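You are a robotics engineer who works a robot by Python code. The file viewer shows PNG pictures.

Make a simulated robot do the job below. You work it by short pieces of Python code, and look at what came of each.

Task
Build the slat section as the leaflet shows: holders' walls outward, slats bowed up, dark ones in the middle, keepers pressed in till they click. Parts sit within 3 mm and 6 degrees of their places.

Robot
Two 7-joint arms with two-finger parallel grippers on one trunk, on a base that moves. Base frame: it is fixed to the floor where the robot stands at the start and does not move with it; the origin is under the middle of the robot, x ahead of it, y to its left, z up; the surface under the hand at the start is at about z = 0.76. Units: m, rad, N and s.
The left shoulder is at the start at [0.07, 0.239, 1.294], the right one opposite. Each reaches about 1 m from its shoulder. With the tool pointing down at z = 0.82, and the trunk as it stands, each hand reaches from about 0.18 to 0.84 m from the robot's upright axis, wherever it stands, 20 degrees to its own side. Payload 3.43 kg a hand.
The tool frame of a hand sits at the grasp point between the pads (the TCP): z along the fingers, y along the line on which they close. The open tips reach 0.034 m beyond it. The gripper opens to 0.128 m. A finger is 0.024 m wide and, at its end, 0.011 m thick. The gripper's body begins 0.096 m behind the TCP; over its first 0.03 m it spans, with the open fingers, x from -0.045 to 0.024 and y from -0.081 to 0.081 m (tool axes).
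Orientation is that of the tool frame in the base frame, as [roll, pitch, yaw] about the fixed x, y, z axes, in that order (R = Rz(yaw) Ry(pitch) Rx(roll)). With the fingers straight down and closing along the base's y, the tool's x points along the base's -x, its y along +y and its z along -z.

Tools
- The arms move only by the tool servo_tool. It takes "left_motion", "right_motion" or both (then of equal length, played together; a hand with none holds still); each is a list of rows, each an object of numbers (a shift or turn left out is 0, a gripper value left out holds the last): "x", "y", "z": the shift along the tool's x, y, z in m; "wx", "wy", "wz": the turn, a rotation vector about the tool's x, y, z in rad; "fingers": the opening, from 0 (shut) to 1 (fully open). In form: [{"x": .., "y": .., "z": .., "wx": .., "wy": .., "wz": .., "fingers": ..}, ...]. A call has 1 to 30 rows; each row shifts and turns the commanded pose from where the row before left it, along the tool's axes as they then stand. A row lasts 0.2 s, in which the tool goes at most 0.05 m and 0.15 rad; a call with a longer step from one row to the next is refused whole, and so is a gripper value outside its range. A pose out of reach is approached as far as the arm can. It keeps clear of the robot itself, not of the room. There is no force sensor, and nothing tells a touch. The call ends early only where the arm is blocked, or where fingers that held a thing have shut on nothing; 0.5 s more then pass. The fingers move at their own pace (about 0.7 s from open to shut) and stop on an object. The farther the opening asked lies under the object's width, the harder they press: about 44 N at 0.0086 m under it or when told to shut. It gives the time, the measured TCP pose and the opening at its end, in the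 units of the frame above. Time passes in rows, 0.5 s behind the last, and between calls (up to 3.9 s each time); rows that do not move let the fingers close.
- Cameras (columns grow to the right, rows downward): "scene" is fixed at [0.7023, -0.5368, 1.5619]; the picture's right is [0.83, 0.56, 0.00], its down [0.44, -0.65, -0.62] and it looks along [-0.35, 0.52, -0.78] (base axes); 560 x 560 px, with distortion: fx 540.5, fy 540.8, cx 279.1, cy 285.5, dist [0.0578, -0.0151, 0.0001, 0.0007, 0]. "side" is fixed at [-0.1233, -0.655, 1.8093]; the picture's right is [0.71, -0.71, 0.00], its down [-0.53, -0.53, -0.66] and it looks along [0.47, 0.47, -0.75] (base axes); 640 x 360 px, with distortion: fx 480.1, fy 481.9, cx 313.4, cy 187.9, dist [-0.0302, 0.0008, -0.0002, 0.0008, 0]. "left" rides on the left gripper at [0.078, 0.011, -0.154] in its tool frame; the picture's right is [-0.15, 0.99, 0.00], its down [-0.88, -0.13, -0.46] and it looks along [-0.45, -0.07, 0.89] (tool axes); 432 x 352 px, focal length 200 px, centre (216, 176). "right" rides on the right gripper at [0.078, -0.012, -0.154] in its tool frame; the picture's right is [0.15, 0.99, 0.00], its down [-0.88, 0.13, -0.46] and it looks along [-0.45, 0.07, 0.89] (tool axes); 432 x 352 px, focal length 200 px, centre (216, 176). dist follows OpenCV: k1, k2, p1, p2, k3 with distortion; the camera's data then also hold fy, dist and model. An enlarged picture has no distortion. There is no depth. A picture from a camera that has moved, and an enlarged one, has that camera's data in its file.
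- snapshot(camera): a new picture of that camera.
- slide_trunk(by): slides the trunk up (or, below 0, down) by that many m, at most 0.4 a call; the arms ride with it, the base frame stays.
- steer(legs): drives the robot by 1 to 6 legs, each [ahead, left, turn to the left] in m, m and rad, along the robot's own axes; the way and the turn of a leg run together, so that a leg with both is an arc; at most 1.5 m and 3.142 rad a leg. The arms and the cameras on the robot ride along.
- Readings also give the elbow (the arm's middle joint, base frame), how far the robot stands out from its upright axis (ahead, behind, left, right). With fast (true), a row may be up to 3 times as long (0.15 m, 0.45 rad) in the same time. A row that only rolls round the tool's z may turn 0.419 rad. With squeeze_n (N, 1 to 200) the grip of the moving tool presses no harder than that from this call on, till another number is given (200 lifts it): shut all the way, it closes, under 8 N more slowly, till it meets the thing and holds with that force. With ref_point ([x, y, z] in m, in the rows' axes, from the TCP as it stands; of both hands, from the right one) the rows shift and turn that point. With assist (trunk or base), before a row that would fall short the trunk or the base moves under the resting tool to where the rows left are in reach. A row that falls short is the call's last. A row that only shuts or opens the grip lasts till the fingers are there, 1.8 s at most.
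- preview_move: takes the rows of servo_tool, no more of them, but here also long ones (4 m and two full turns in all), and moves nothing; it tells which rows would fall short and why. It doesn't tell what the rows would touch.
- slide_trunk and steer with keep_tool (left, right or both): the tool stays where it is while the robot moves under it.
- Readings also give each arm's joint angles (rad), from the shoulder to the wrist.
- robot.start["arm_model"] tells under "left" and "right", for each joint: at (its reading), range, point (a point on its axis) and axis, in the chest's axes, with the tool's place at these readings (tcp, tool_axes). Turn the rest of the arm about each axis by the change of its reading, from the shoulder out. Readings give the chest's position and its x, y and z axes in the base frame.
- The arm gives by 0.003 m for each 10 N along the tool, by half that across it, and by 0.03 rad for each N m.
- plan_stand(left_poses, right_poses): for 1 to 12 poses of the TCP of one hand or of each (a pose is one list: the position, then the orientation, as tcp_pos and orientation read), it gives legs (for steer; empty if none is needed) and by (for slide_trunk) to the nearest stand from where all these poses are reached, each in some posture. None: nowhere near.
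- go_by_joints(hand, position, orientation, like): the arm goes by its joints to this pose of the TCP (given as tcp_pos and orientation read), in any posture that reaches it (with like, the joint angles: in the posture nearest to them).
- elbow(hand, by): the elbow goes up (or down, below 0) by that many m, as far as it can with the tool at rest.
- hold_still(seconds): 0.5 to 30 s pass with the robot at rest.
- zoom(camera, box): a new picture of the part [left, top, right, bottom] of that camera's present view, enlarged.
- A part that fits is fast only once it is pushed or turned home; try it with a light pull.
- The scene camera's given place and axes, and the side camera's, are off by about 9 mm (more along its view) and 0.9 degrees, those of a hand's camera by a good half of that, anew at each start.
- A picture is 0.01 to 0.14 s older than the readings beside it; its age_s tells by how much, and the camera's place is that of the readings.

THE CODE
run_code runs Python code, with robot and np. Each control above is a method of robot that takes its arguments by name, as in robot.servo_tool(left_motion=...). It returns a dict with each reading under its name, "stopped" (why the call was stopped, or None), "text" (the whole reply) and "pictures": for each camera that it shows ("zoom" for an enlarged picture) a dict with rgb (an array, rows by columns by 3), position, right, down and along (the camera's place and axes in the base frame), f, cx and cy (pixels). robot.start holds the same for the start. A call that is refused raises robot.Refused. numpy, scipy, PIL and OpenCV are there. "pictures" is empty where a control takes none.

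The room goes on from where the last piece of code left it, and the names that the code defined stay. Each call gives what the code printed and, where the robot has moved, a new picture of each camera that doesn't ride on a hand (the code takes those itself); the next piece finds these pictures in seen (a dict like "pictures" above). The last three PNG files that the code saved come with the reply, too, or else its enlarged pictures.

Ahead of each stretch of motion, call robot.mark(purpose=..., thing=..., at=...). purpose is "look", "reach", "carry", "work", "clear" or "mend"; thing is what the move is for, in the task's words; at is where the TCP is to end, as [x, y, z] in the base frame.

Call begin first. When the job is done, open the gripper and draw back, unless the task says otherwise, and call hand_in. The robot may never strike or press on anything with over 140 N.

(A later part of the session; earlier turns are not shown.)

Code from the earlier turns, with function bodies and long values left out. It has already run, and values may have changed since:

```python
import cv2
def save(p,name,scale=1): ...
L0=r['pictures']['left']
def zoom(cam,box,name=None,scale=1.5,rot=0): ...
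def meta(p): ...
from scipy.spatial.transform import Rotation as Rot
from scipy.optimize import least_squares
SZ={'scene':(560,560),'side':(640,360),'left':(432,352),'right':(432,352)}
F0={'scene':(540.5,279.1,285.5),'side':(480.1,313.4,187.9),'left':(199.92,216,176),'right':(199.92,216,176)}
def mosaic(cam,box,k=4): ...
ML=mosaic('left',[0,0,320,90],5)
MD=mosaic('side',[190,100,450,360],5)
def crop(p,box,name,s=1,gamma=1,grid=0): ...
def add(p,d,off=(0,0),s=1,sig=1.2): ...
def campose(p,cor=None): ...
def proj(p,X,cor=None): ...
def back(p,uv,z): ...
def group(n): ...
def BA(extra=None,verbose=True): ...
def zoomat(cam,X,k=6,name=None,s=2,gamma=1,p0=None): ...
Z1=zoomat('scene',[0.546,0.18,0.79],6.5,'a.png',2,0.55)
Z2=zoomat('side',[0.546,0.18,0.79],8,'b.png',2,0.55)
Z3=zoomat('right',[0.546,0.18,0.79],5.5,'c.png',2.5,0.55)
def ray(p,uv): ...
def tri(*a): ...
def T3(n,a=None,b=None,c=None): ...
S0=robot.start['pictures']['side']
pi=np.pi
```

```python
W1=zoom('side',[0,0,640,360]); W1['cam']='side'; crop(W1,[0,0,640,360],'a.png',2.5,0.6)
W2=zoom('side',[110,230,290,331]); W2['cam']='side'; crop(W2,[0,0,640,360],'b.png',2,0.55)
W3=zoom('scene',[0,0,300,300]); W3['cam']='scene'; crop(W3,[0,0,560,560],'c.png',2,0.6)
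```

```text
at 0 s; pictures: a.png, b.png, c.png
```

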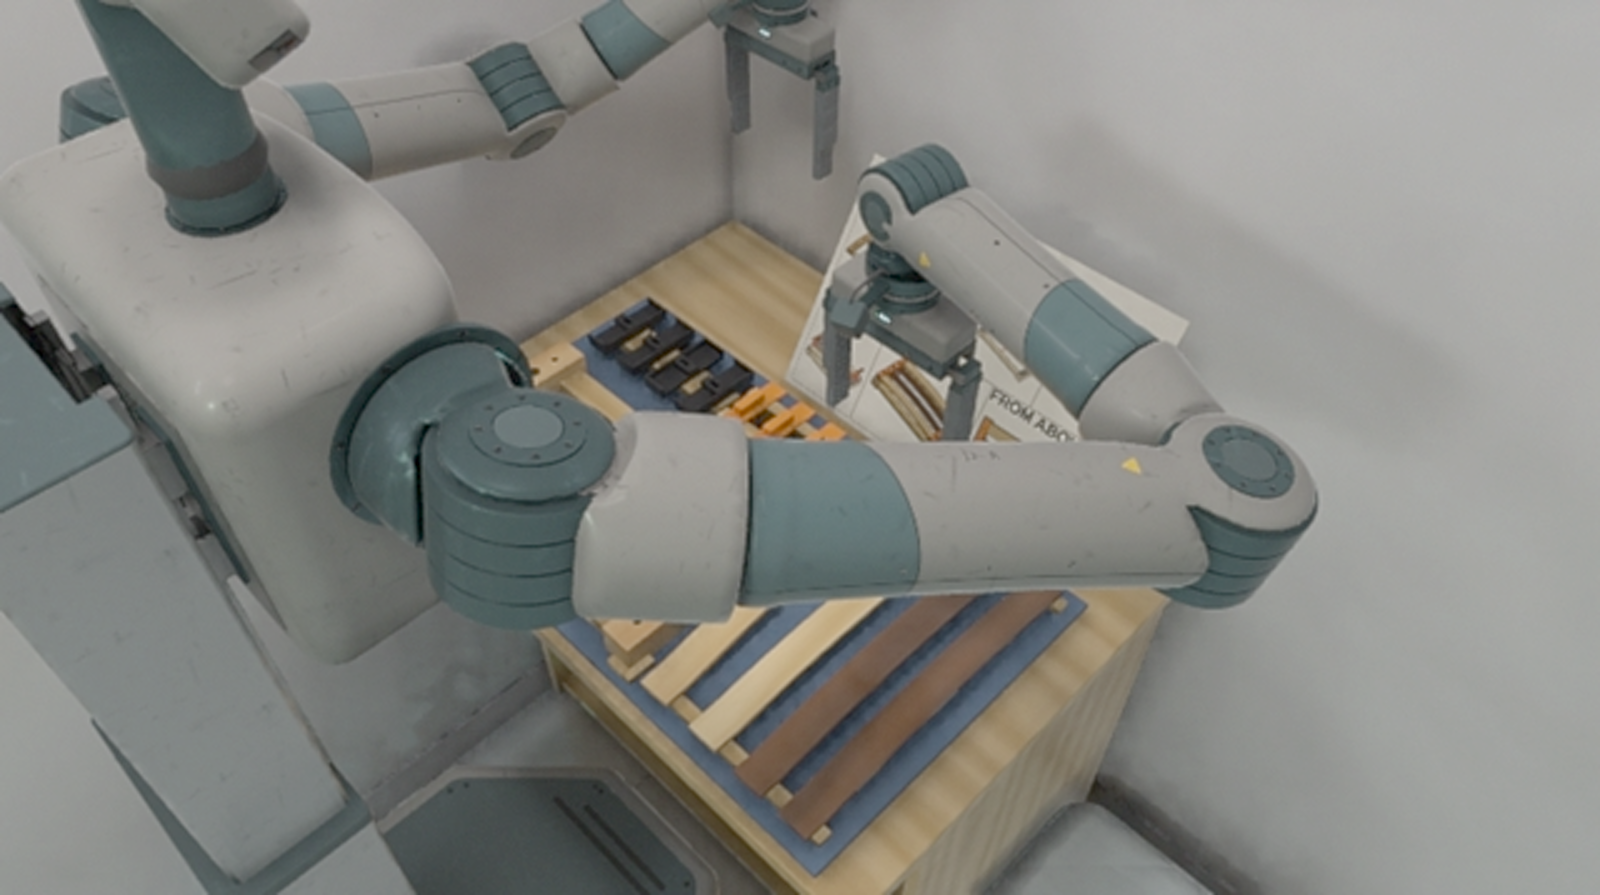

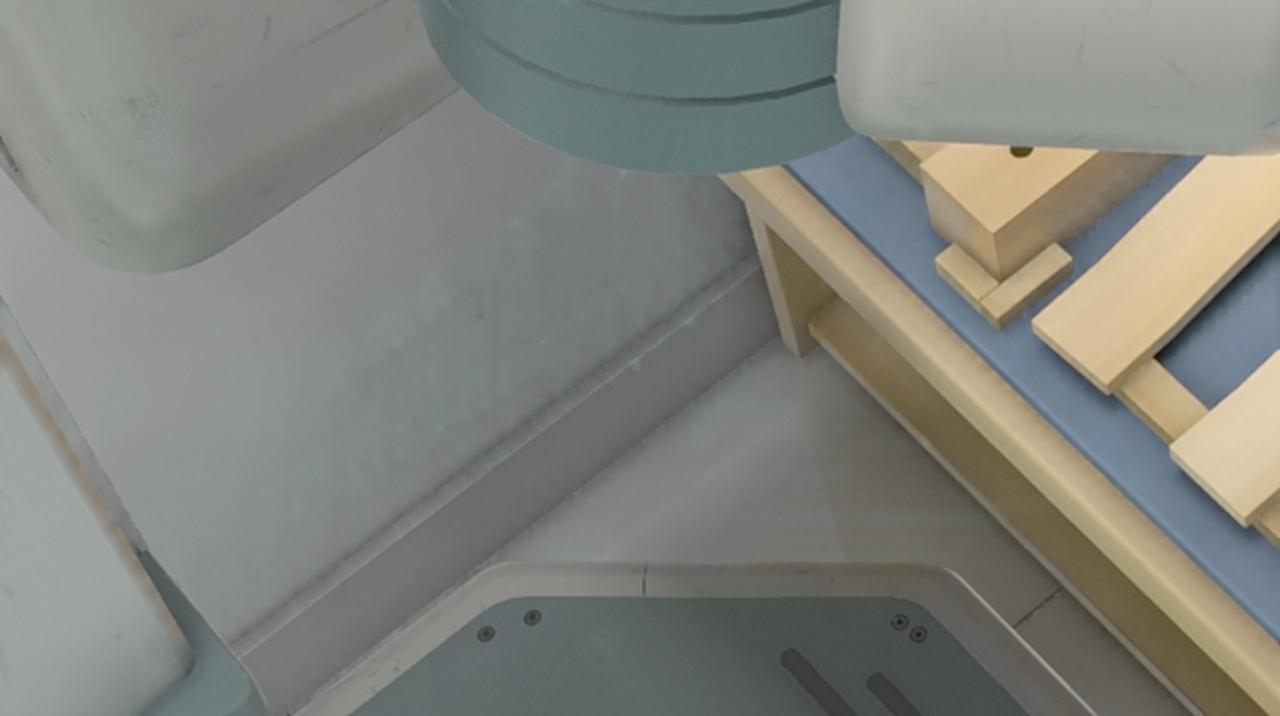

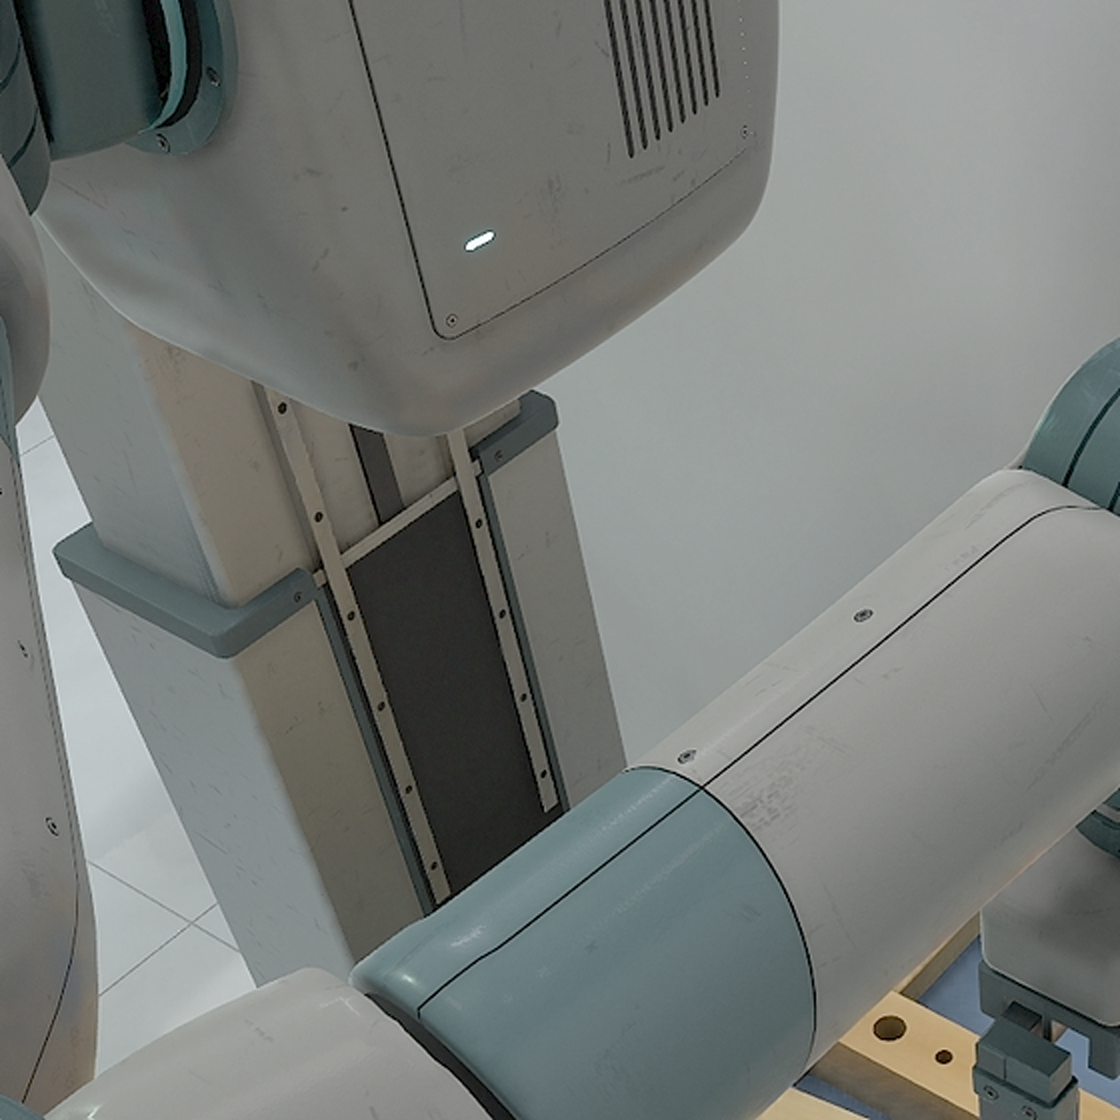

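```python
for uv in [(780,335),(500,550),(800,357)]: print(back(W2,np.array(uv)/2,0))
print('corner', [back(W1,np.array(uv)/2.5,0.765) for uv in [(733,222)]])
# vertical corner line of the room: side + left cam
def vplane(p,a,b):
    o,d1=ray(p,a);_,d2=ray(p,b); return o[:2],(d1[:2]/np.linalg.norm(d1[:2])),(d2[:2]/np.linalg.norm(d2[:2]))
print(vplane(W1,np.array((733,215))/2.5,np.array((730,150))/2.5))
print(vplane(L0,np.array((612,285))/2,np.array((840,460))/2))
print('front skirting',back(W1,np.array((1090,795))/2.5,0),back(W1,np.array((1215,890))/2.5,0))
print('base',[back(W2,np.array(uv)/2,0.25) for uv in [(495,565),(950,567),(1090,710),(290,714)]])
print('table front',back(W2,np.array((1000,440))/2,0.765))
AM=robot.start['arm_model']
def fk(h,q,chest=np.array([0.0062,0.0005,1.2941])):
    m=AM[h]; R=np.eye(3); t=np.zeros(3); pts=[]
    for i in range(7):
        a=np.array(m['axis'][i]); a=a/np.linalg.norm(a); p=np.array(m['point'][i])
        pts.append(R@p+t+chest)
        Ri=cv2.Rodrigues(a*(q[i]-m['at'][i]))[0]
        t=R@(p-Ri@p)+t; R=R@Ri
    return R@np.array(m['tcp'])+t+chest,R@np.array(m['tool_axes']).T,np.array(pts)
print(fk('right',AM['right']['at']))
print(fk('right',np.zeros(7)));print(fk('left',np.zeros(7)))
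```

```text
[0.35990035 0.42101366 0.        ]
[0.15403543 0.42031399 0.        ]
[0.35911066 0.39987307 0.        ]
corner [array([0.82202354, 0.41033346, 0.765     ])]
(array([-0.12401826, -0.65208351]), array([0.66523982, 0.74662975]), array([0.66499278, 0.74684979]))
(array([0.67268703, 0.25332647]), array([0.67837674, 0.73471423]), array([0.68257821, 0.73081255]))
front skirting [ 0.86392714 -0.36887453  0.        ] [ 0.87034335 -0.59989531  0.        ]
base [array([0.10905034, 0.26685465, 0.25      ]), array([0.27149905, 0.10387789, 0.25      ]), array([ 0.27152705, -0.00411828,  0.25      ]), array([-0.00774533,  0.27041461,  0.25      ])]
table front [ 0.18379932 -0.12057125  0.765     ]
(array([ 0.4912, -0.1674,  1.0243]), array([[-1.    ,  0.0006,  0.0081],
       [ 0.0006,  1.    , -0.0004],
       [-0.0081, -0.0004, -1.    ]]), array([[ 0.0702, -0.1624,  1.2948],
       [ 0.0702, -0.2386,  1.2948],
       [ 0.1652, -0.3224,  1.2734],
       [ 0.4086, -0.4938,  1.2244],
       [ 0.4563, -0.3922,  1.2332],
       [ 0.4893, -0.1673,  1.2603],
       [ 0.4897, -0.1673,  1.2053]]))
(array([ 0.07467313, -0.23901448,  0.29375594]), array([[-1.00002268,  0.00005474,  0.00454039],
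       [ 0.00005621,  1.00000018, -0.00038564],
       [-0.00454018, -0.00039025, -1.0000225 ]]), array([[ 0.0702    , -0.1624    ,  1.2948    ],
       [ 0.07017772, -0.23859999,  1.29481772],
       [ 0.07079686, -0.23861497,  1.16634587],
       [ 0.10471546, -0.23871036,  0.86655921],
       [ 0.0725191 , -0.23874875,  0.75867649],
       [ 0.0735828 , -0.23884766,  0.52976105],
       [ 0.0738174 , -0.2389171 ,  0.47476014]]))
(array([0.07484876, 0.2399622 , 0.29365727]), array([[-1.00002407, -0.00006183,  0.00455662],
       [-0.00006334,  0.99999995, -0.00032816],
       [-0.0045566 , -0.00032927, -1.00002401]]), array([[0.0702    , 0.1641    , 1.2947    ],
       [0.07022057, 0.2403    , 1.29468712],
       [0.07075945, 0.24028826, 1.16616525],
       [0.10487819, 0.24019191, 0.86642558],
       [0.07272156, 0.24014479, 0.7585794 ],
       [0.07382689, 0.24006355, 0.52966268],
       [0.07402631, 0.2400216 , 0.47466161]]))
at 0 s; pictures: none, as the robot has not moved
```

```python
W4=zoom('scene',[0,280,280,560]); W4['cam']='scene'; crop(W4,[0,0,560,560],'a.png',2,1)
W5=zoom('side',[340,230,570,360]); W5['cam']='side'; crop(W5,[0,0,640,360],'b.png',2,0.7)
W6=zoom('right',[0,0,190,155]); W6['cam']='right'; crop(W6,[0,0,432,352],'c.png',2,1)
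```

```text
at 0 s; pictures: a.png, b.png, c.png
```

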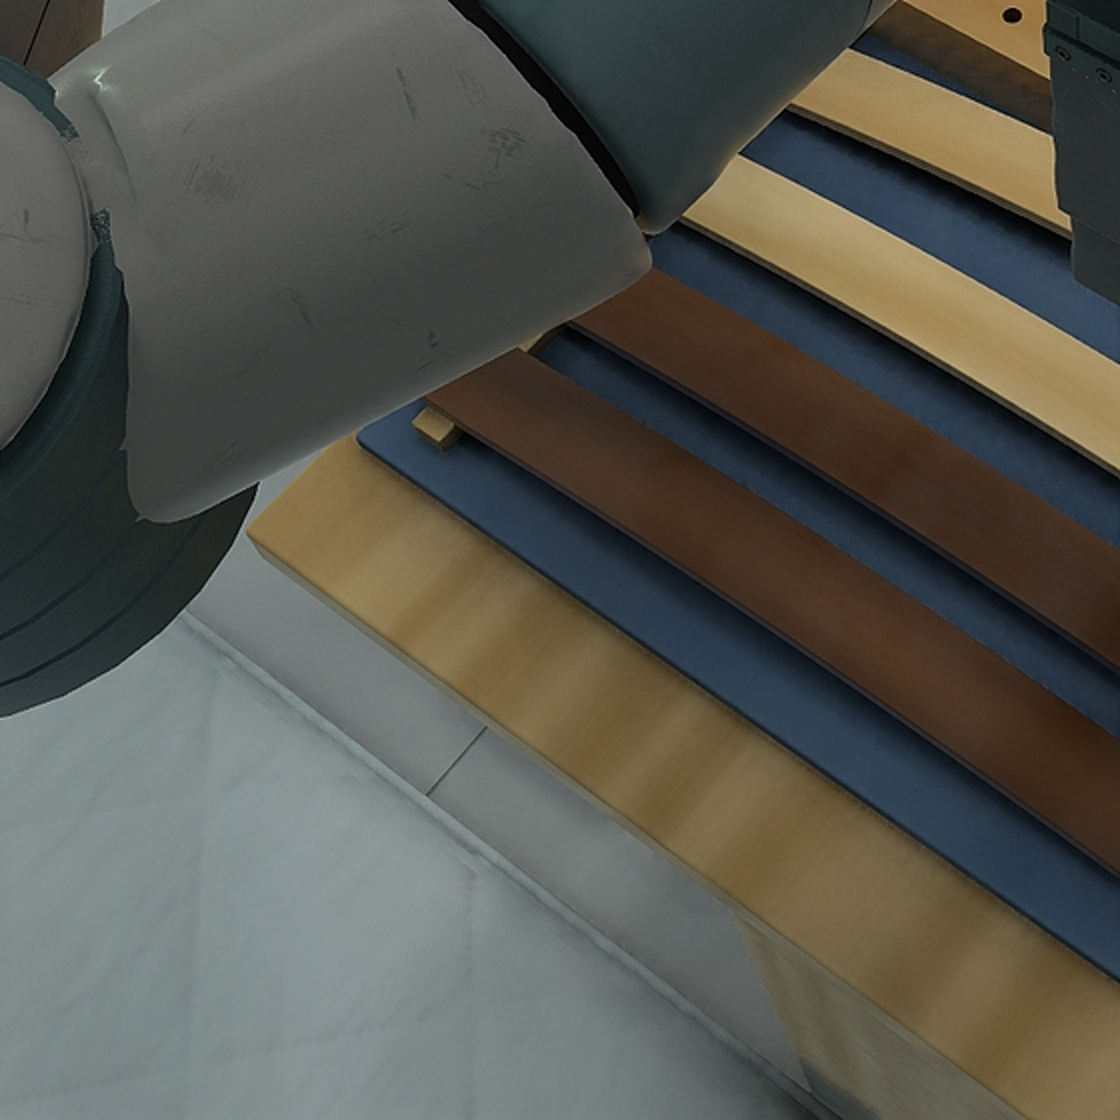

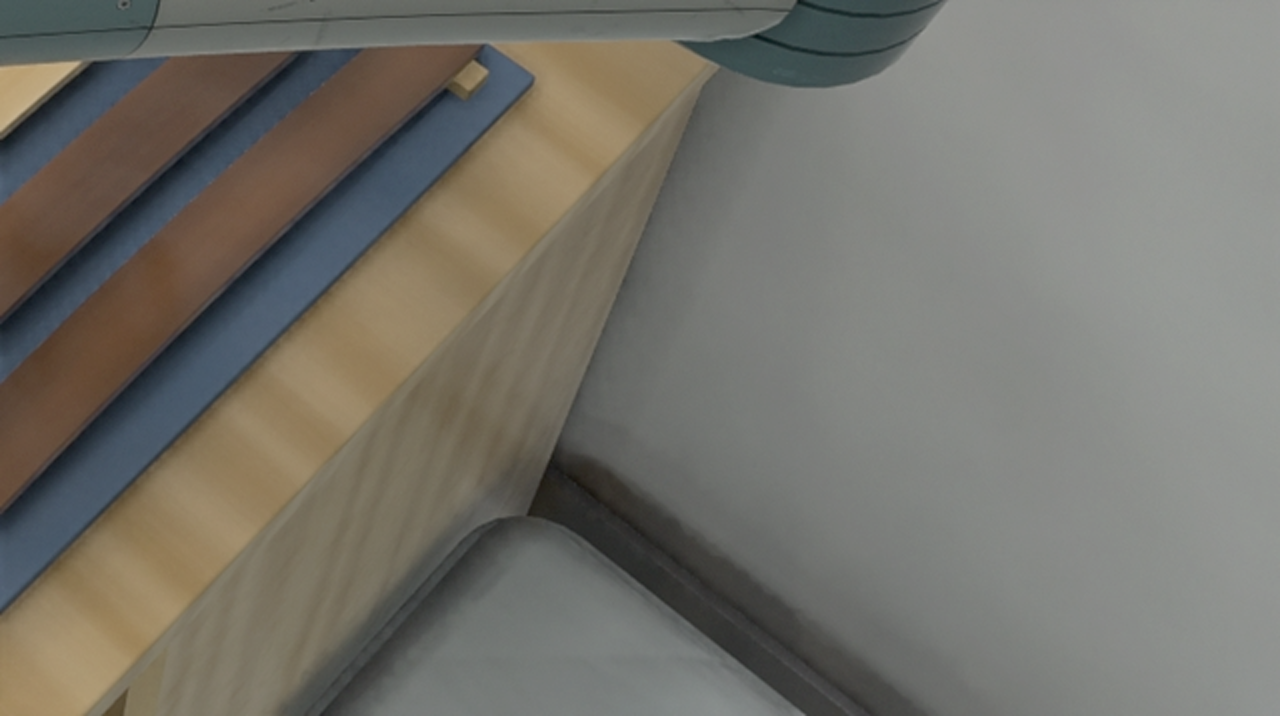

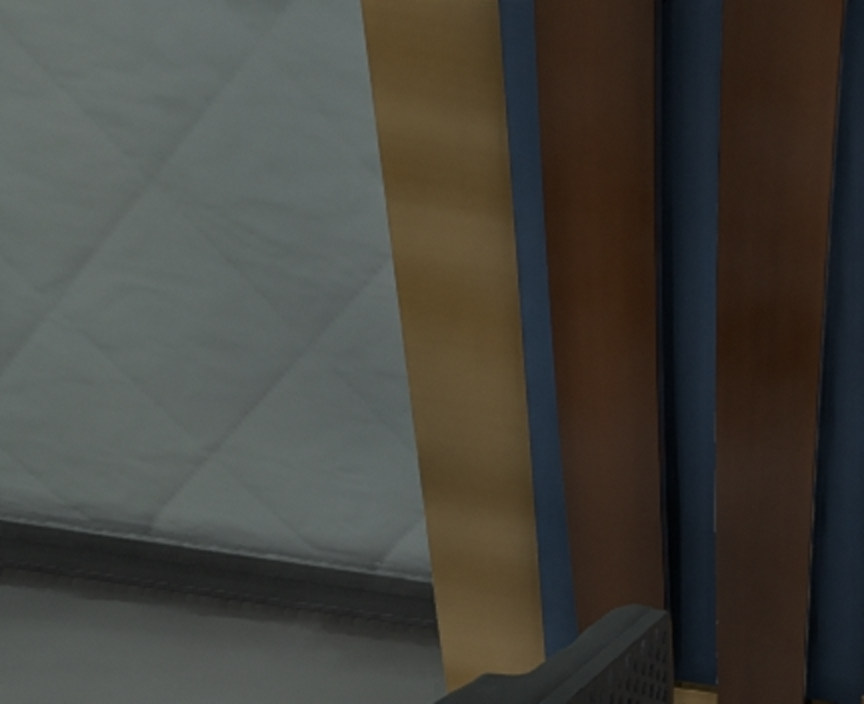

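```python
for z in (0.1,0.15,0.2,0.25):
    print(z,back(W4,np.array((190,612))/2,z),back(W4,np.array((830,1110))/2,z),back(W5,np.array((310,712))/2,z),back(W5,np.array((800,712))/2,z),back(W6,np.array((10,521))/2,z))
print('table corner',back(W4,np.array((247,532))/2,0.765))
print(tri((W3,np.array((452,321))/2),(W3,np.array((452,321))/2+1)) if 0 else '')
# chest front: symmetric screws
o,d1=ray(W3,np.array((452,321))/2);_,d2=ray(W3,np.array((745,132))/2)
for x in (0.1,0.12,0.14,0.16,0.18,0.2): print(x,o+d1*(x-o[0])/d1[0],o+d2*(x-o[0])/d2[0])
```

```text
0.1 [-0.21419874 -0.37169548  0.1       ] [ 0.3652414  -0.37090417  0.1       ] [ 0.57540136 -0.36681242  0.1       ] [ 0.80604519 -0.59591383  0.1       ] [ 0.78027279 -1.25933558  0.1       ]
0.15 [-0.18298689 -0.37745579  0.15      ] [ 0.37667677 -0.37669148  0.15      ] [ 0.55493322 -0.37516072  0.15      ] [ 0.77882738 -0.59755761  0.15      ] [ 0.76358284 -1.20905609  0.15      ]
0.2 [-0.15177505 -0.38321609  0.2       ] [ 0.38811215 -0.38247879  0.2       ] [ 0.53446508 -0.38350903  0.2       ] [ 0.75160957 -0.59920138  0.2       ] [ 0.7468929  -1.15877659  0.2       ]
0.25 [-0.12056321 -0.38897639  0.25      ] [ 0.39954753 -0.3882661   0.25      ] [ 0.51399693 -0.39185734  0.25      ] [ 0.72439176 -0.60084516  0.25      ] [ 0.73020295 -1.1084971   0.25      ]
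table corner [ 0.19348543 -0.41290238  0.765     ]

0.1 [ 0.1        -0.06783916  1.12885319] [0.1        0.1122803  1.12926518]
0.12 [ 0.12       -0.08358584  1.14338348] [0.12       0.09053257 1.14378174]
0.14 [ 0.14       -0.09933251  1.15791376] [0.14       0.06878483 1.1582983 ]
0.16 [ 0.16       -0.11507919  1.17244405] [0.16       0.0470371  1.17281486]
0.18 [ 0.18       -0.13082586  1.18697434] [0.18       0.02528936 1.18733143]
0.2 [ 0.2        -0.14657254  1.20150463] [0.2        0.00354162 1.20184799]
at 0 s; pictures: none, as the robot has not moved
```

```python
r=robot.preview_move(left_motion=[{'x':0.2,'y':-0.03,'z':0.12}]); print(r)
r=robot.preview_move(right_motion=[{'x':-0.05,'y':0.316,'z':0.12},{'z':0.075}]); print(r)
r=robot.preview_move(right_motion=[{'x':0.21,'y':0.3,'z':0.12},{'y':0.18},{'z':0.05}]); print(r)
r=robot.preview_move(right_motion=[{'x':0.1,'y':0.3,'z':0.12},{'y':0.18},{'z':0.05}]); print(r)
```

```text
{'stopped': None, 'text': 'every row is in reach', 'every row is in reach': '', 'pictures': {}}
{'stopped': None, 'text': 'every row is in reach', 'every row is in reach': '', 'pictures': {}}
{'stopped': None, 'text': 'right hand would fall short: row 2, 3 (row 2: the arm would meet the other arm; short by 0.07 m and 0.0 rad; no clear posture reaches the last pose from here; it does with the base 0.0 m ahead and 0.1 to the left; it does with the tool turned by [0.192, 0.192, 0.0] rad about the base axes; with assist the robot looks for a place from which the rows are in reach)', 'right hand would fall short': 'row 2, 3 (row 2: the arm would meet the other arm; short by 0.07 m and 0.0 rad; no clear posture reaches the last pose from here; it does with the base 0.0 m ahead and 0.1 to the left; it does with the tool turned by [0.192, 0.192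, 0.0] rad about the base axes; with assist the robot looks for a place from which the rows are in reach)', 'pictures': {}}
{'stopped': None, 'text': 'right hand would fall short: row 2, 3 (row 2: the arm would meet the other arm; short by 0.067 m and 0.0 rad; no clear posture reaches the last pose from here; it does with the base 0.071 m ahead and 0.071 to the left; it does with the tool turned by [0.192, 0.192, 0.0] rad about the base axes; with assist the robot looks for a place from which the rows are in reach)', 'right hand would fall short': 'row 2, 3 (row 2: the arm would meet the other arm; short by 0.067 m and 0.0 rad; no clear posture reaches the last pose from here; it does with the base 0.071 m ahead and 0.071 to the left; it does with the tool turned by [0.192, 0.192, 0.0] rad about the base axes; with assist the robot looks for a place from which the rows are in reach)', 'pictures': {}}
at 0 s; pictures: scene, side
```

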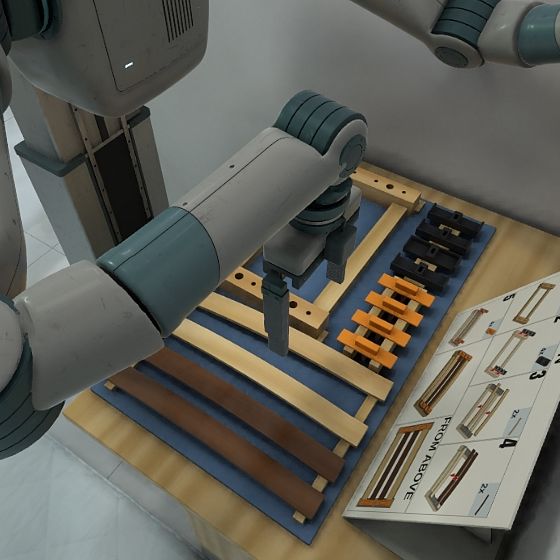

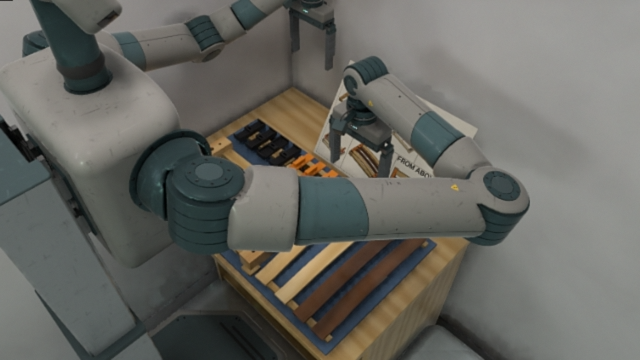

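```python
def Rt(yaw,roll=0,pitch=0): return Rot.from_euler('xyz',[pi+roll,pitch,yaw]).as_matrix()
KEY=[((0.546,0.314,0.822),pi),((0.546,0.314,0.89),pi),((0.282,0.313,0.848),pi),((0.282,0.313,0.92),pi),((0.282,-0.058,0.848),pi),((0.282,-0.058,0.925),pi),((0.254,0.127,0.86),pi/2),((0.254,0.127,0.91),pi/2),((0.412,-0.318,0.82),pi),((0.412,-0.318,0.91),pi),((0.546,-0.062,0.84),pi),((0.412,-0.11,0.91),pi)]
r=robot.plan_stand(right_poses=[list(p)+[pi,0,y] for p,y in KEY]); print(r['text'])
RNG=np.array(AM['right']['range'])
def ikw(h,p,R,q0,w=0.02):
    def f(q):
        t,Rr,_=fk(h,q)
        return np.concatenate([(t-p)*10,cv2.Rodrigues(Rr@R.T)[0].ravel()*3,w*(q-q0)[:6]])
    s=least_squares(f,np.clip(q0,RNG[:,0]+.01,RNG[:,1]-.01),bounds=(np.r_[RNG[:6,0],-10],np.r_[RNG[:6,1],10]))
    return s.x,np.linalg.norm(s.fun[:6])
def tostand(p,R,st):
    Rz=Rot.from_euler('z',st[2]).as_matrix()
    return Rz.T@(np.array(p)-[st[0],st[1],st[3]]),Rz.T@R
qr=np.array(AM['right']['at'])
for st in [(0,0.06,0.35,0.1),(-0.03,0.05,0.5,0.1),(0,0.0,0.5,0.12)]:
    print(st)
    for p,y in KEY:
        pp,RR=tostand(p,Rt(y),st); q,e=ikw('right',pp,RR,qr)
        Rz=Rot.from_euler('z',st[2]).as_matrix(); el=Rz@fk('right',q)[2][3]+[st[0],st[1],st[3]]
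        print('  ',p,np.round(pp,2),np.round(q,2),round(e,3),np.round(el,2))
```

```text
legs: [[-0.075, 0.0, 0.0], [0.0, 0.0, 1.047]]
by: -0.5
(0, 0.06, 0.35, 0.1)
   (0.546, 0.314, 0.822) [0.6  0.05 0.72] [ 1.02  0.04 -1.6   1.08 -2.05  1.28 -1.67] 0.0 [0.49 0.   1.17]
   (0.546, 0.314, 0.89) [0.6  0.05 0.79] [ 1.1   0.09 -1.57  1.25 -2.    1.39 -1.59] 0.0 [ 0.51 -0.01  1.2 ]
   (0.282, 0.313, 0.848) [0.35 0.14 0.75] [ 0.93 -0.04 -1.8   1.67 -2.23  1.48 -0.97] 0.0 [0.45 0.02 1.14]
   (0.282, 0.313, 0.92) [0.35 0.14 0.82] [ 1.04 -0.05 -1.74  1.81 -2.12  1.57 -0.89] 0.0 [0.47 0.03 1.17]
   (0.282, -0.058, 0.848) [ 0.22 -0.21  0.75] [ 0.7   0.84 -1.87  2.4  -2.67  1.45 -1.06] 0.0 [ 0.43 -0.35  1.15]
   (0.282, -0.058, 0.925) [ 0.22 -0.21  0.82] [ 0.85  0.83 -1.86  2.51 -2.48  1.53 -1.01] 0.265 [ 0.46 -0.34  1.18]
   (0.254, 0.127, 0.86) [ 0.26 -0.02  0.76] [ 0.85  0.31 -1.89  2.2  -2.42  1.59  0.77] 0.0 [ 0.47 -0.13  1.11]
   (0.254, 0.127, 0.91) [ 0.26 -0.02  0.81] [ 0.93  0.29 -1.86  2.3  -2.33  1.66  0.85] 0.0 [ 0.49 -0.11  1.14]
   (0.412, -0.318, 0.82) [ 0.26 -0.5   0.72] [ 0.73  1.43 -1.82  2.03 -2.38  0.73 -1.8 ] 0.0 [ 0.34 -0.52  1.32]
   (0.412, -0.318, 0.91) [ 0.26 -0.5   0.81] [ 0.92  1.6  -1.85  2.23 -2.23  0.88 -1.92] 0.0 [ 0.3  -0.54  1.38]
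   (0.546, -0.062, 0.84) [ 0.47 -0.3   0.74] [ 0.89  0.91 -1.57  1.86 -2.14  1.2  -1.73] 0.0 [ 0.47 -0.36  1.21]
   (0.412, -0.11, 0.91) [ 0.33 -0.3   0.81] [ 0.87  1.11 -1.66  2.35 -2.31  1.31 -1.44] 0.0 [ 0.43 -0.43  1.25]
(-0.03, 0.05, 0.5, 0.1)
   (0.546, 0.314, 0.822) [ 0.63 -0.04  0.72] [ 1.02  0.2  -1.56  1.13 -2.03  1.26 -1.65] 0.0 [0.49 0.   1.17]
   (0.546, 0.314, 0.89) [ 0.63 -0.04  0.79] [ 1.1   0.26 -1.54  1.29 -1.98  1.37 -1.57] 0.0 [ 0.52 -0.01  1.21]
   (0.282, 0.313, 0.848) [0.4  0.08 0.75] [ 0.95  0.1  -1.74  1.71 -2.21  1.45 -0.94] 0.0 [0.46 0.03 1.14]
   (0.282, 0.313, 0.92) [0.4  0.08 0.82] [ 1.05  0.11 -1.7   1.85 -2.11  1.55 -0.86] 0.0 [0.48 0.04 1.18]
   (0.282, -0.058, 0.848) [ 0.22 -0.24  0.75] [ 0.68  0.95 -1.85  2.41 -2.69  1.38 -0.98] 0.0 [ 0.45 -0.34  1.18]
   (0.282, -0.058, 0.925) [ 0.22 -0.24  0.82] [ 0.82  0.98 -1.84  2.51 -2.5   1.44 -0.98] 0.293 [ 0.47 -0.33  1.21]
   (0.254, 0.127, 0.86) [ 0.29 -0.07  0.76] [ 0.86  0.45 -1.84  2.22 -2.43  1.55  0.81] 0.0 [ 0.48 -0.12  1.13]
   (0.254, 0.127, 0.91) [ 0.29 -0.07  0.81] [ 0.93  0.44 -1.81  2.33 -2.34  1.63  0.88] 0.0 [ 0.5  -0.11  1.15]
   (0.412, -0.318, 0.82) [ 0.21 -0.53  0.72] [ 0.72  1.52 -1.92  2.01 -2.43  0.61 -1.67] 0.0 [ 0.37 -0.49  1.35]
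   (0.412, -0.318, 0.91) [ 0.21 -0.53  0.81] [ 0.96  1.72 -1.97  2.2  -2.24  0.76 -1.88] 0.0 [ 0.32 -0.52  1.4 ]
   (0.546, -0.062, 0.84) [ 0.45 -0.37  0.74] [ 0.87  1.05 -1.57  1.86 -2.11  1.11 -1.71] 0.0 [ 0.48 -0.35  1.24]
   (0.412, -0.11, 0.91) [ 0.31 -0.35  0.81] [ 0.86  1.26 -1.69  2.35 -2.32  1.21 -1.39] 0.0 [ 0.44 -0.42  1.29]
(0, 0.0, 0.5, 0.12)
   (0.546, 0.314, 0.822) [0.63 0.01 0.7 ] [ 1.    0.06 -1.58  0.96 -2.03  1.23 -1.65] 0.0 [0.49 0.01 1.19]
   (0.546, 0.314, 0.89) [0.63 0.01 0.77] [ 1.08  0.12 -1.56  1.16 -2.    1.34 -1.56] 0.0 [ 0.52 -0.01  1.22]
   (0.282, 0.313, 0.848) [0.4  0.14 0.73] [ 0.93 -0.04 -1.76  1.53 -2.21  1.42 -0.96] 0.0 [0.45 0.03 1.16]
   (0.282, 0.313, 0.92) [0.4  0.14 0.8 ] [ 1.03 -0.03 -1.72  1.68 -2.12  1.51 -0.88] 0.0 [0.48 0.04 1.19]
   (0.282, -0.058, 0.848) [ 0.22 -0.19  0.73] [ 0.69  0.76 -1.9   2.34 -2.69  1.45 -0.87] 0.0 [ 0.49 -0.32  1.15]
   (0.282, -0.058, 0.925) [ 0.22 -0.19  0.8 ] [ 0.8   0.76 -1.88  2.51 -2.56  1.58 -0.8 ] 0.109 [ 0.51 -0.3   1.18]
   (0.254, 0.127, 0.86) [ 0.28 -0.01  0.74] [ 0.85  0.29 -1.87  2.09 -2.41  1.54  0.85] 0.0 [ 0.49 -0.11  1.13]
   (0.254, 0.127, 0.91) [ 0.28 -0.01  0.79] [ 0.92  0.28 -1.84  2.2  -2.33  1.61  0.92] 0.0 [ 0.51 -0.1   1.15]
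   (0.412, -0.318, 0.82) [ 0.21 -0.48  0.7 ] [ 0.63  1.41 -1.86  2.07 -2.61  0.71 -1.44] 0.0 [ 0.42 -0.52  1.33]
   (0.412, -0.318, 0.91) [ 0.21 -0.48  0.79] [ 0.84  1.59 -1.93  2.29 -2.46  0.83 -1.58] 0.0 [ 0.39 -0.55  1.39]
   (0.546, -0.062, 0.84) [ 0.45 -0.32  0.72] [ 0.85  0.94 -1.59  1.86 -2.19  1.15 -1.58] 0.0 [ 0.52 -0.36  1.23]
   (0.412, -0.11, 0.91) [ 0.31 -0.29  0.79] [ 0.83  1.09 -1.7   2.35 -2.39  1.3  -1.24] 0.0 [ 0.5  -0.42  1.26]
at 0 s; pictures: scene, side
```

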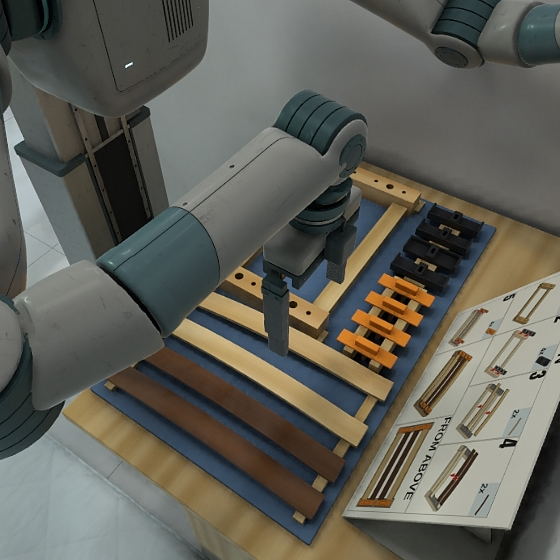

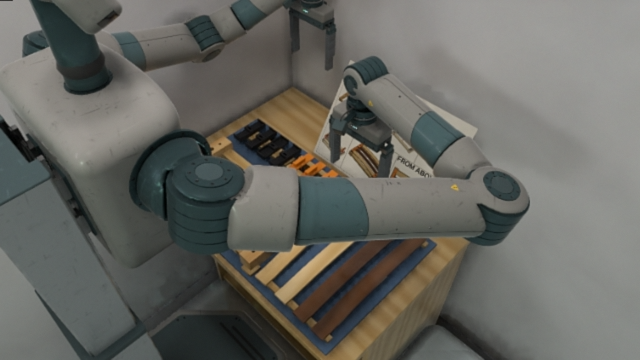

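```python
ST=(-0.067,0.045,0.45,0.12)
Rp=Rot.from_euler('z',np.radians(-41)).as_matrix()@Rot.from_euler('y',np.radians(-70)).as_matrix()@Rt(pi)
print(Rp)
pp=np.array([0.18,0.092,0.90])
ql0=np.array(AM['left']['at'])
qlp,e=ikw('left',pp-[0,0,0.12],Rp,np.array([-0.8,0.12,0,2.1,-1.0,0.6,1.0]))
print(np.round(qlp,2),e)
qlp,e=ikw('left',pp-[0,0,0.12],Rp,np.array([-0.8,0.12,0,2.1,1.2,-0.6,-1.0]))
print(np.round(qlp,2),e)
qlq,e=ikw('left',pp-[0,0,0.12],Rp,np.array([-0.8,0.12,0,2.1,-1.2,-0.6,1.0]))
print(np.round(qlq,2),e)
qlr,e=ikw('left',pp-[0,0,0.12],Rp,np.array([-0.8,0.12,0,2.1,1.2,0.6,-1.0]))
print(np.round(qlr,2),e)
TP=np.array([[0,.075,.034],[0,-.075,.034],[.11,.011,-.14],[-.045,.085,-.1],[-.045,-.085,-.1],[.03,.085,-.1],[.03,-.085,-.1]])
for qq in (qlq,qlr):
  print()
  for s in np.linspace(0,1,11):
    t,R,P=fk('left',ql0+(qq-ql0)*s); t=t+[0,0,.12];P=P+[0,0,.12]; G=TP@R.T+t
    print(round(s,1),np.round(t,3),'el',np.round(P[3],3),'wr',np.round(P[5],3),'maxxy',np.round(G.max(0)[:2],3),'minz',round(G[:,2].min(),3))
```

```text
[[-0.25812588  0.65605903  0.70919502]
 [ 0.2243854   0.75470958 -0.61649383]
 [-0.93969262  0.         -0.34202014]]
[-1.    0.16 -0.14  2.12 -1.48  0.46  1.25] 0.000272047140486931
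[-1.01  0.01 -0.01  2.12  1.58 -0.65 -1.87] 0.0001468991707918688
[-0.94  0.4  -0.37  2.12 -1.12  0.16  0.99] 0.00019929739035270648
[-0.82  0.59 -0.6   2.12  1.06  0.15 -1.12] 0.00019295783199862852

0.0 [0.749 0.24  1.152] el [0.455 0.352 1.26 ] wr [0.747 0.24  1.388] maxxy [0.793 0.325] minz 1.118
0.1 [0.753 0.247 1.047] el [0.415 0.357 1.186] wr [0.716 0.236 1.28 ] maxxy [0.789 0.33 ] minz 1.011
0.2 [0.74  0.254 0.959] el [0.36  0.361 1.121] wr [0.667 0.232 1.182] maxxy [0.762 0.334] minz 0.923
0.3 [0.71  0.259 0.89 ] el [0.294 0.365 1.07 ] wr [0.602 0.23  1.098] maxxy [0.737 0.337] minz 0.855
0.4 [0.666 0.258 0.841] el [0.219 0.37  1.033] wr [0.526 0.228 1.029] maxxy [0.696 0.336] minz 0.81
0.5 [0.609 0.249 0.813] el [0.138 0.374 1.012] wr [0.441 0.228 0.977] maxxy [0.638 0.326] minz 0.785
0.6 [0.54  0.23  0.803] el [0.055 0.379 1.008] wr [0.351 0.228 0.944] maxxy [0.57  0.316] minz 0.778
0.7 [0.462 0.203 0.809] el [-0.027  0.383  1.021] wr [0.26  0.23  0.928] maxxy [0.503 0.302] minz 0.785
0.8 [0.375 0.169 0.828] el [-0.104  0.387  1.051] wr [0.171 0.232 0.93 ] maxxy [0.427 0.281] minz 0.79
0.9 [0.28  0.131 0.859] el [-0.173  0.392  1.095] wr [0.087 0.234 0.948] maxxy [0.344 0.255] minz 0.81
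1.0 [0.18  0.092 0.9  ] el [-0.232  0.396  1.152] wr [0.013 0.237 0.981] maxxy [0.253 0.225] minz 0.845

0.0 [0.749 0.24  1.152] el [0.455 0.352 1.26 ] wr [0.747 0.24  1.388] maxxy [0.793 0.325] minz 1.118
0.1 [0.733 0.214 1.048] el [0.415 0.364 1.191] wr [0.717 0.241 1.282] maxxy [0.787 0.314] minz 1.007
0.2 [0.697 0.184 0.959] el [0.363 0.376 1.131] wr [0.668 0.241 1.186] maxxy [0.758 0.295] minz 0.913
0.3 [0.644 0.153 0.887] el [0.301 0.387 1.083] wr [0.605 0.24  1.102] maxxy [0.71  0.273] minz 0.838
0.4 [0.58  0.124 0.834] el [0.231 0.398 1.049] wr [0.53  0.24  1.033] maxxy [0.646 0.254] minz 0.786
0.5 [0.508 0.098 0.802] el [0.157 0.41  1.029] wr [0.445 0.24  0.981] maxxy [0.571 0.242] minz 0.757
0.6 [0.433 0.078 0.791] el [0.081 0.421 1.025] wr [0.355 0.239 0.946] maxxy [0.502 0.228] minz 0.752
0.7 [0.359 0.067 0.799] el [0.007 0.432 1.035] wr [0.263 0.238 0.929] maxxy [0.433 0.215] minz 0.767
0.8 [0.291 0.064 0.822] el [-0.062  0.443  1.06 ] wr [0.174 0.238 0.93 ] maxxy [0.367 0.207] minz 0.788
0.9 [0.231 0.073 0.857] el [-0.125  0.453  1.097] wr [0.089 0.237 0.948] maxxy [0.307 0.207] minz 0.809
1.0 [0.18  0.092 0.9  ] el [-0.178  0.464  1.144] wr [0.013 0.238 0.981] maxxy [0.253 0.225] minz 0.845
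at 0 s; pictures: none, as the robot has not moved
```

```python
qfin,e=ikw('left',pp-[0,0,0.12],Rp,np.array([-1.0,0.13,-0.11,2.12,1.64,-0.5,-1.88])); print(qfin,e)
qvia=np.array([-0.45,0.14,-0.15,2.42,1.3,-0.9,-1.1])
for a,b in((ql0,qvia),(qvia,qfin)):
  print(); ta=fk('left',a)[0];tb=fk('left',b)[0]; u=(tb-ta)/np.linalg.norm(tb-ta)
  for s in np.linspace(0,1,11):
    t,R,P=fk('left',a+(b-a)*s); dv=np.linalg.norm(np.cross(t-ta,u)); t=t+[0,0,.12];P=P+[0,0,.12]; G=TP@R.T+t
    print(round(s,1),np.round(t,3),'el',np.round(P[3],3),'wr',np.round(P[5],3),'maxxy',np.round(G.max(0)[:2],3),'minz',round(G[:,2].min(),3),round(dv,3))
Z7=zoomat('scene',[0.4945,-0.24,1.02],4.5,'a.png',2,0.7)
Z8=zoomat('side',[0.4945,-0.168,1.03],4,'b.png',2.5,0.7)
Z9=zoomat('side',[0.753,0.239,1.03],5,'c.png',2.5,0.7)
```

```text
[-1.00546006  0.1285027  -0.11578779  2.12191249  1.64006814 -0.49874305 -1.88457208] 6.22939617672494e-07

0.0 [0.749 0.24  1.152] el [0.455 0.352 1.26 ] wr [0.747 0.24  1.388] maxxy [0.793 0.325] minz 1.118 0.0
0.1 [0.726 0.186 1.09 ] el [0.428 0.347 1.201] wr [0.717 0.221 1.323] maxxy [0.786 0.289] minz 1.046 0.068
0.2 [0.691 0.133 1.042] el [0.392 0.341 1.148] wr [0.679 0.207 1.266] maxxy [0.764 0.25 ] minz 0.991 0.12
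0.3 [0.649 0.086 1.01 ] el [0.347 0.335 1.1  ] wr [0.634 0.198 1.217] maxxy [0.73  0.216] minz 0.954 0.155
0.4 [0.602 0.046 0.992] el [0.296 0.329 1.06 ] wr [0.583 0.193 1.176] maxxy [0.686 0.199] minz 0.937 0.172
0.5 [0.554 0.016 0.989] el [0.239 0.324 1.028] wr [0.528 0.193 1.144] maxxy [0.638 0.18 ] minz 0.939 0.172
0.6 [ 0.507 -0.003  0.998] el [0.177 0.318 1.006] wr [0.471 0.195 1.12 ] maxxy [0.586 0.163] minz 0.956 0.159
0.7 [ 0.462 -0.012  1.017] el [0.112 0.312 0.993] wr [0.411 0.201 1.105] maxxy [0.538 0.15 ] minz 0.968 0.132
0.8 [ 0.421 -0.01   1.044] el [0.046 0.306 0.991] wr [0.351 0.208 1.099] maxxy [0.501 0.142] minz 0.969 0.096
0.9 [0.384 0.002 1.076] el [-0.02   0.301  0.999] wr [0.291 0.217 1.102] maxxy [0.466 0.143] minz 0.982 0.051
1.0 [0.35  0.021 1.113] el [-0.084  0.295  1.017] wr [0.233 0.226 1.114] maxxy [0.432 0.151] minz 1.004 0.0

0.0 [0.35  0.021 1.113] el [-0.084  0.295  1.017] wr [0.233 0.226 1.114] maxxy [0.432 0.151] minz 1.004 0.0
0.1 [0.341 0.026 1.093] el [-0.105  0.295  1.026] wr [0.219 0.227 1.096] maxxy [0.423 0.156] minz 0.985 0.006
0.2 [0.331 0.03  1.072] el [-0.127  0.294  1.037] wr [0.202 0.228 1.078] maxxy [0.413 0.161] minz 0.966 0.011
0.3 [0.32  0.036 1.051] el [-0.147  0.294  1.048] wr [0.184 0.229 1.061] maxxy [0.401 0.168] minz 0.947 0.015
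0.4 [0.306 0.042 1.03 ] el [-0.168  0.294  1.061] wr [0.164 0.23  1.045] maxxy [0.387 0.175] minz 0.929 0.018
0.5 [0.291 0.049 1.008] el [-0.187  0.293  1.074] wr [0.143 0.231 1.031] maxxy [0.371 0.182] minz 0.912 0.02
0.6 [0.274 0.057 0.986] el [-0.205  0.293  1.089] wr [0.12  0.232 1.017] maxxy [0.352 0.19 ] minz 0.895 0.02
0.7 [0.254 0.065 0.964] el [-0.223  0.293  1.105] wr [0.095 0.233 1.006] maxxy [0.332 0.198] minz 0.88 0.019
0.8 [0.232 0.073 0.942] el [-0.24   0.292  1.122] wr [0.069 0.235 0.995] maxxy [0.308 0.207] minz 0.866 0.015
0.9 [0.207 0.082 0.92 ] el [-0.256  0.292  1.139] wr [0.041 0.236 0.987] maxxy [0.282 0.216] minz 0.854 0.009
1.0 [0.18  0.092 0.9  ] el [-0.27   0.291  1.158] wr [0.013 0.238 0.981] maxxy [0.253 0.225] minz 0.845 0.0
at 0 s; pictures: a.png, b.png, c.png
```

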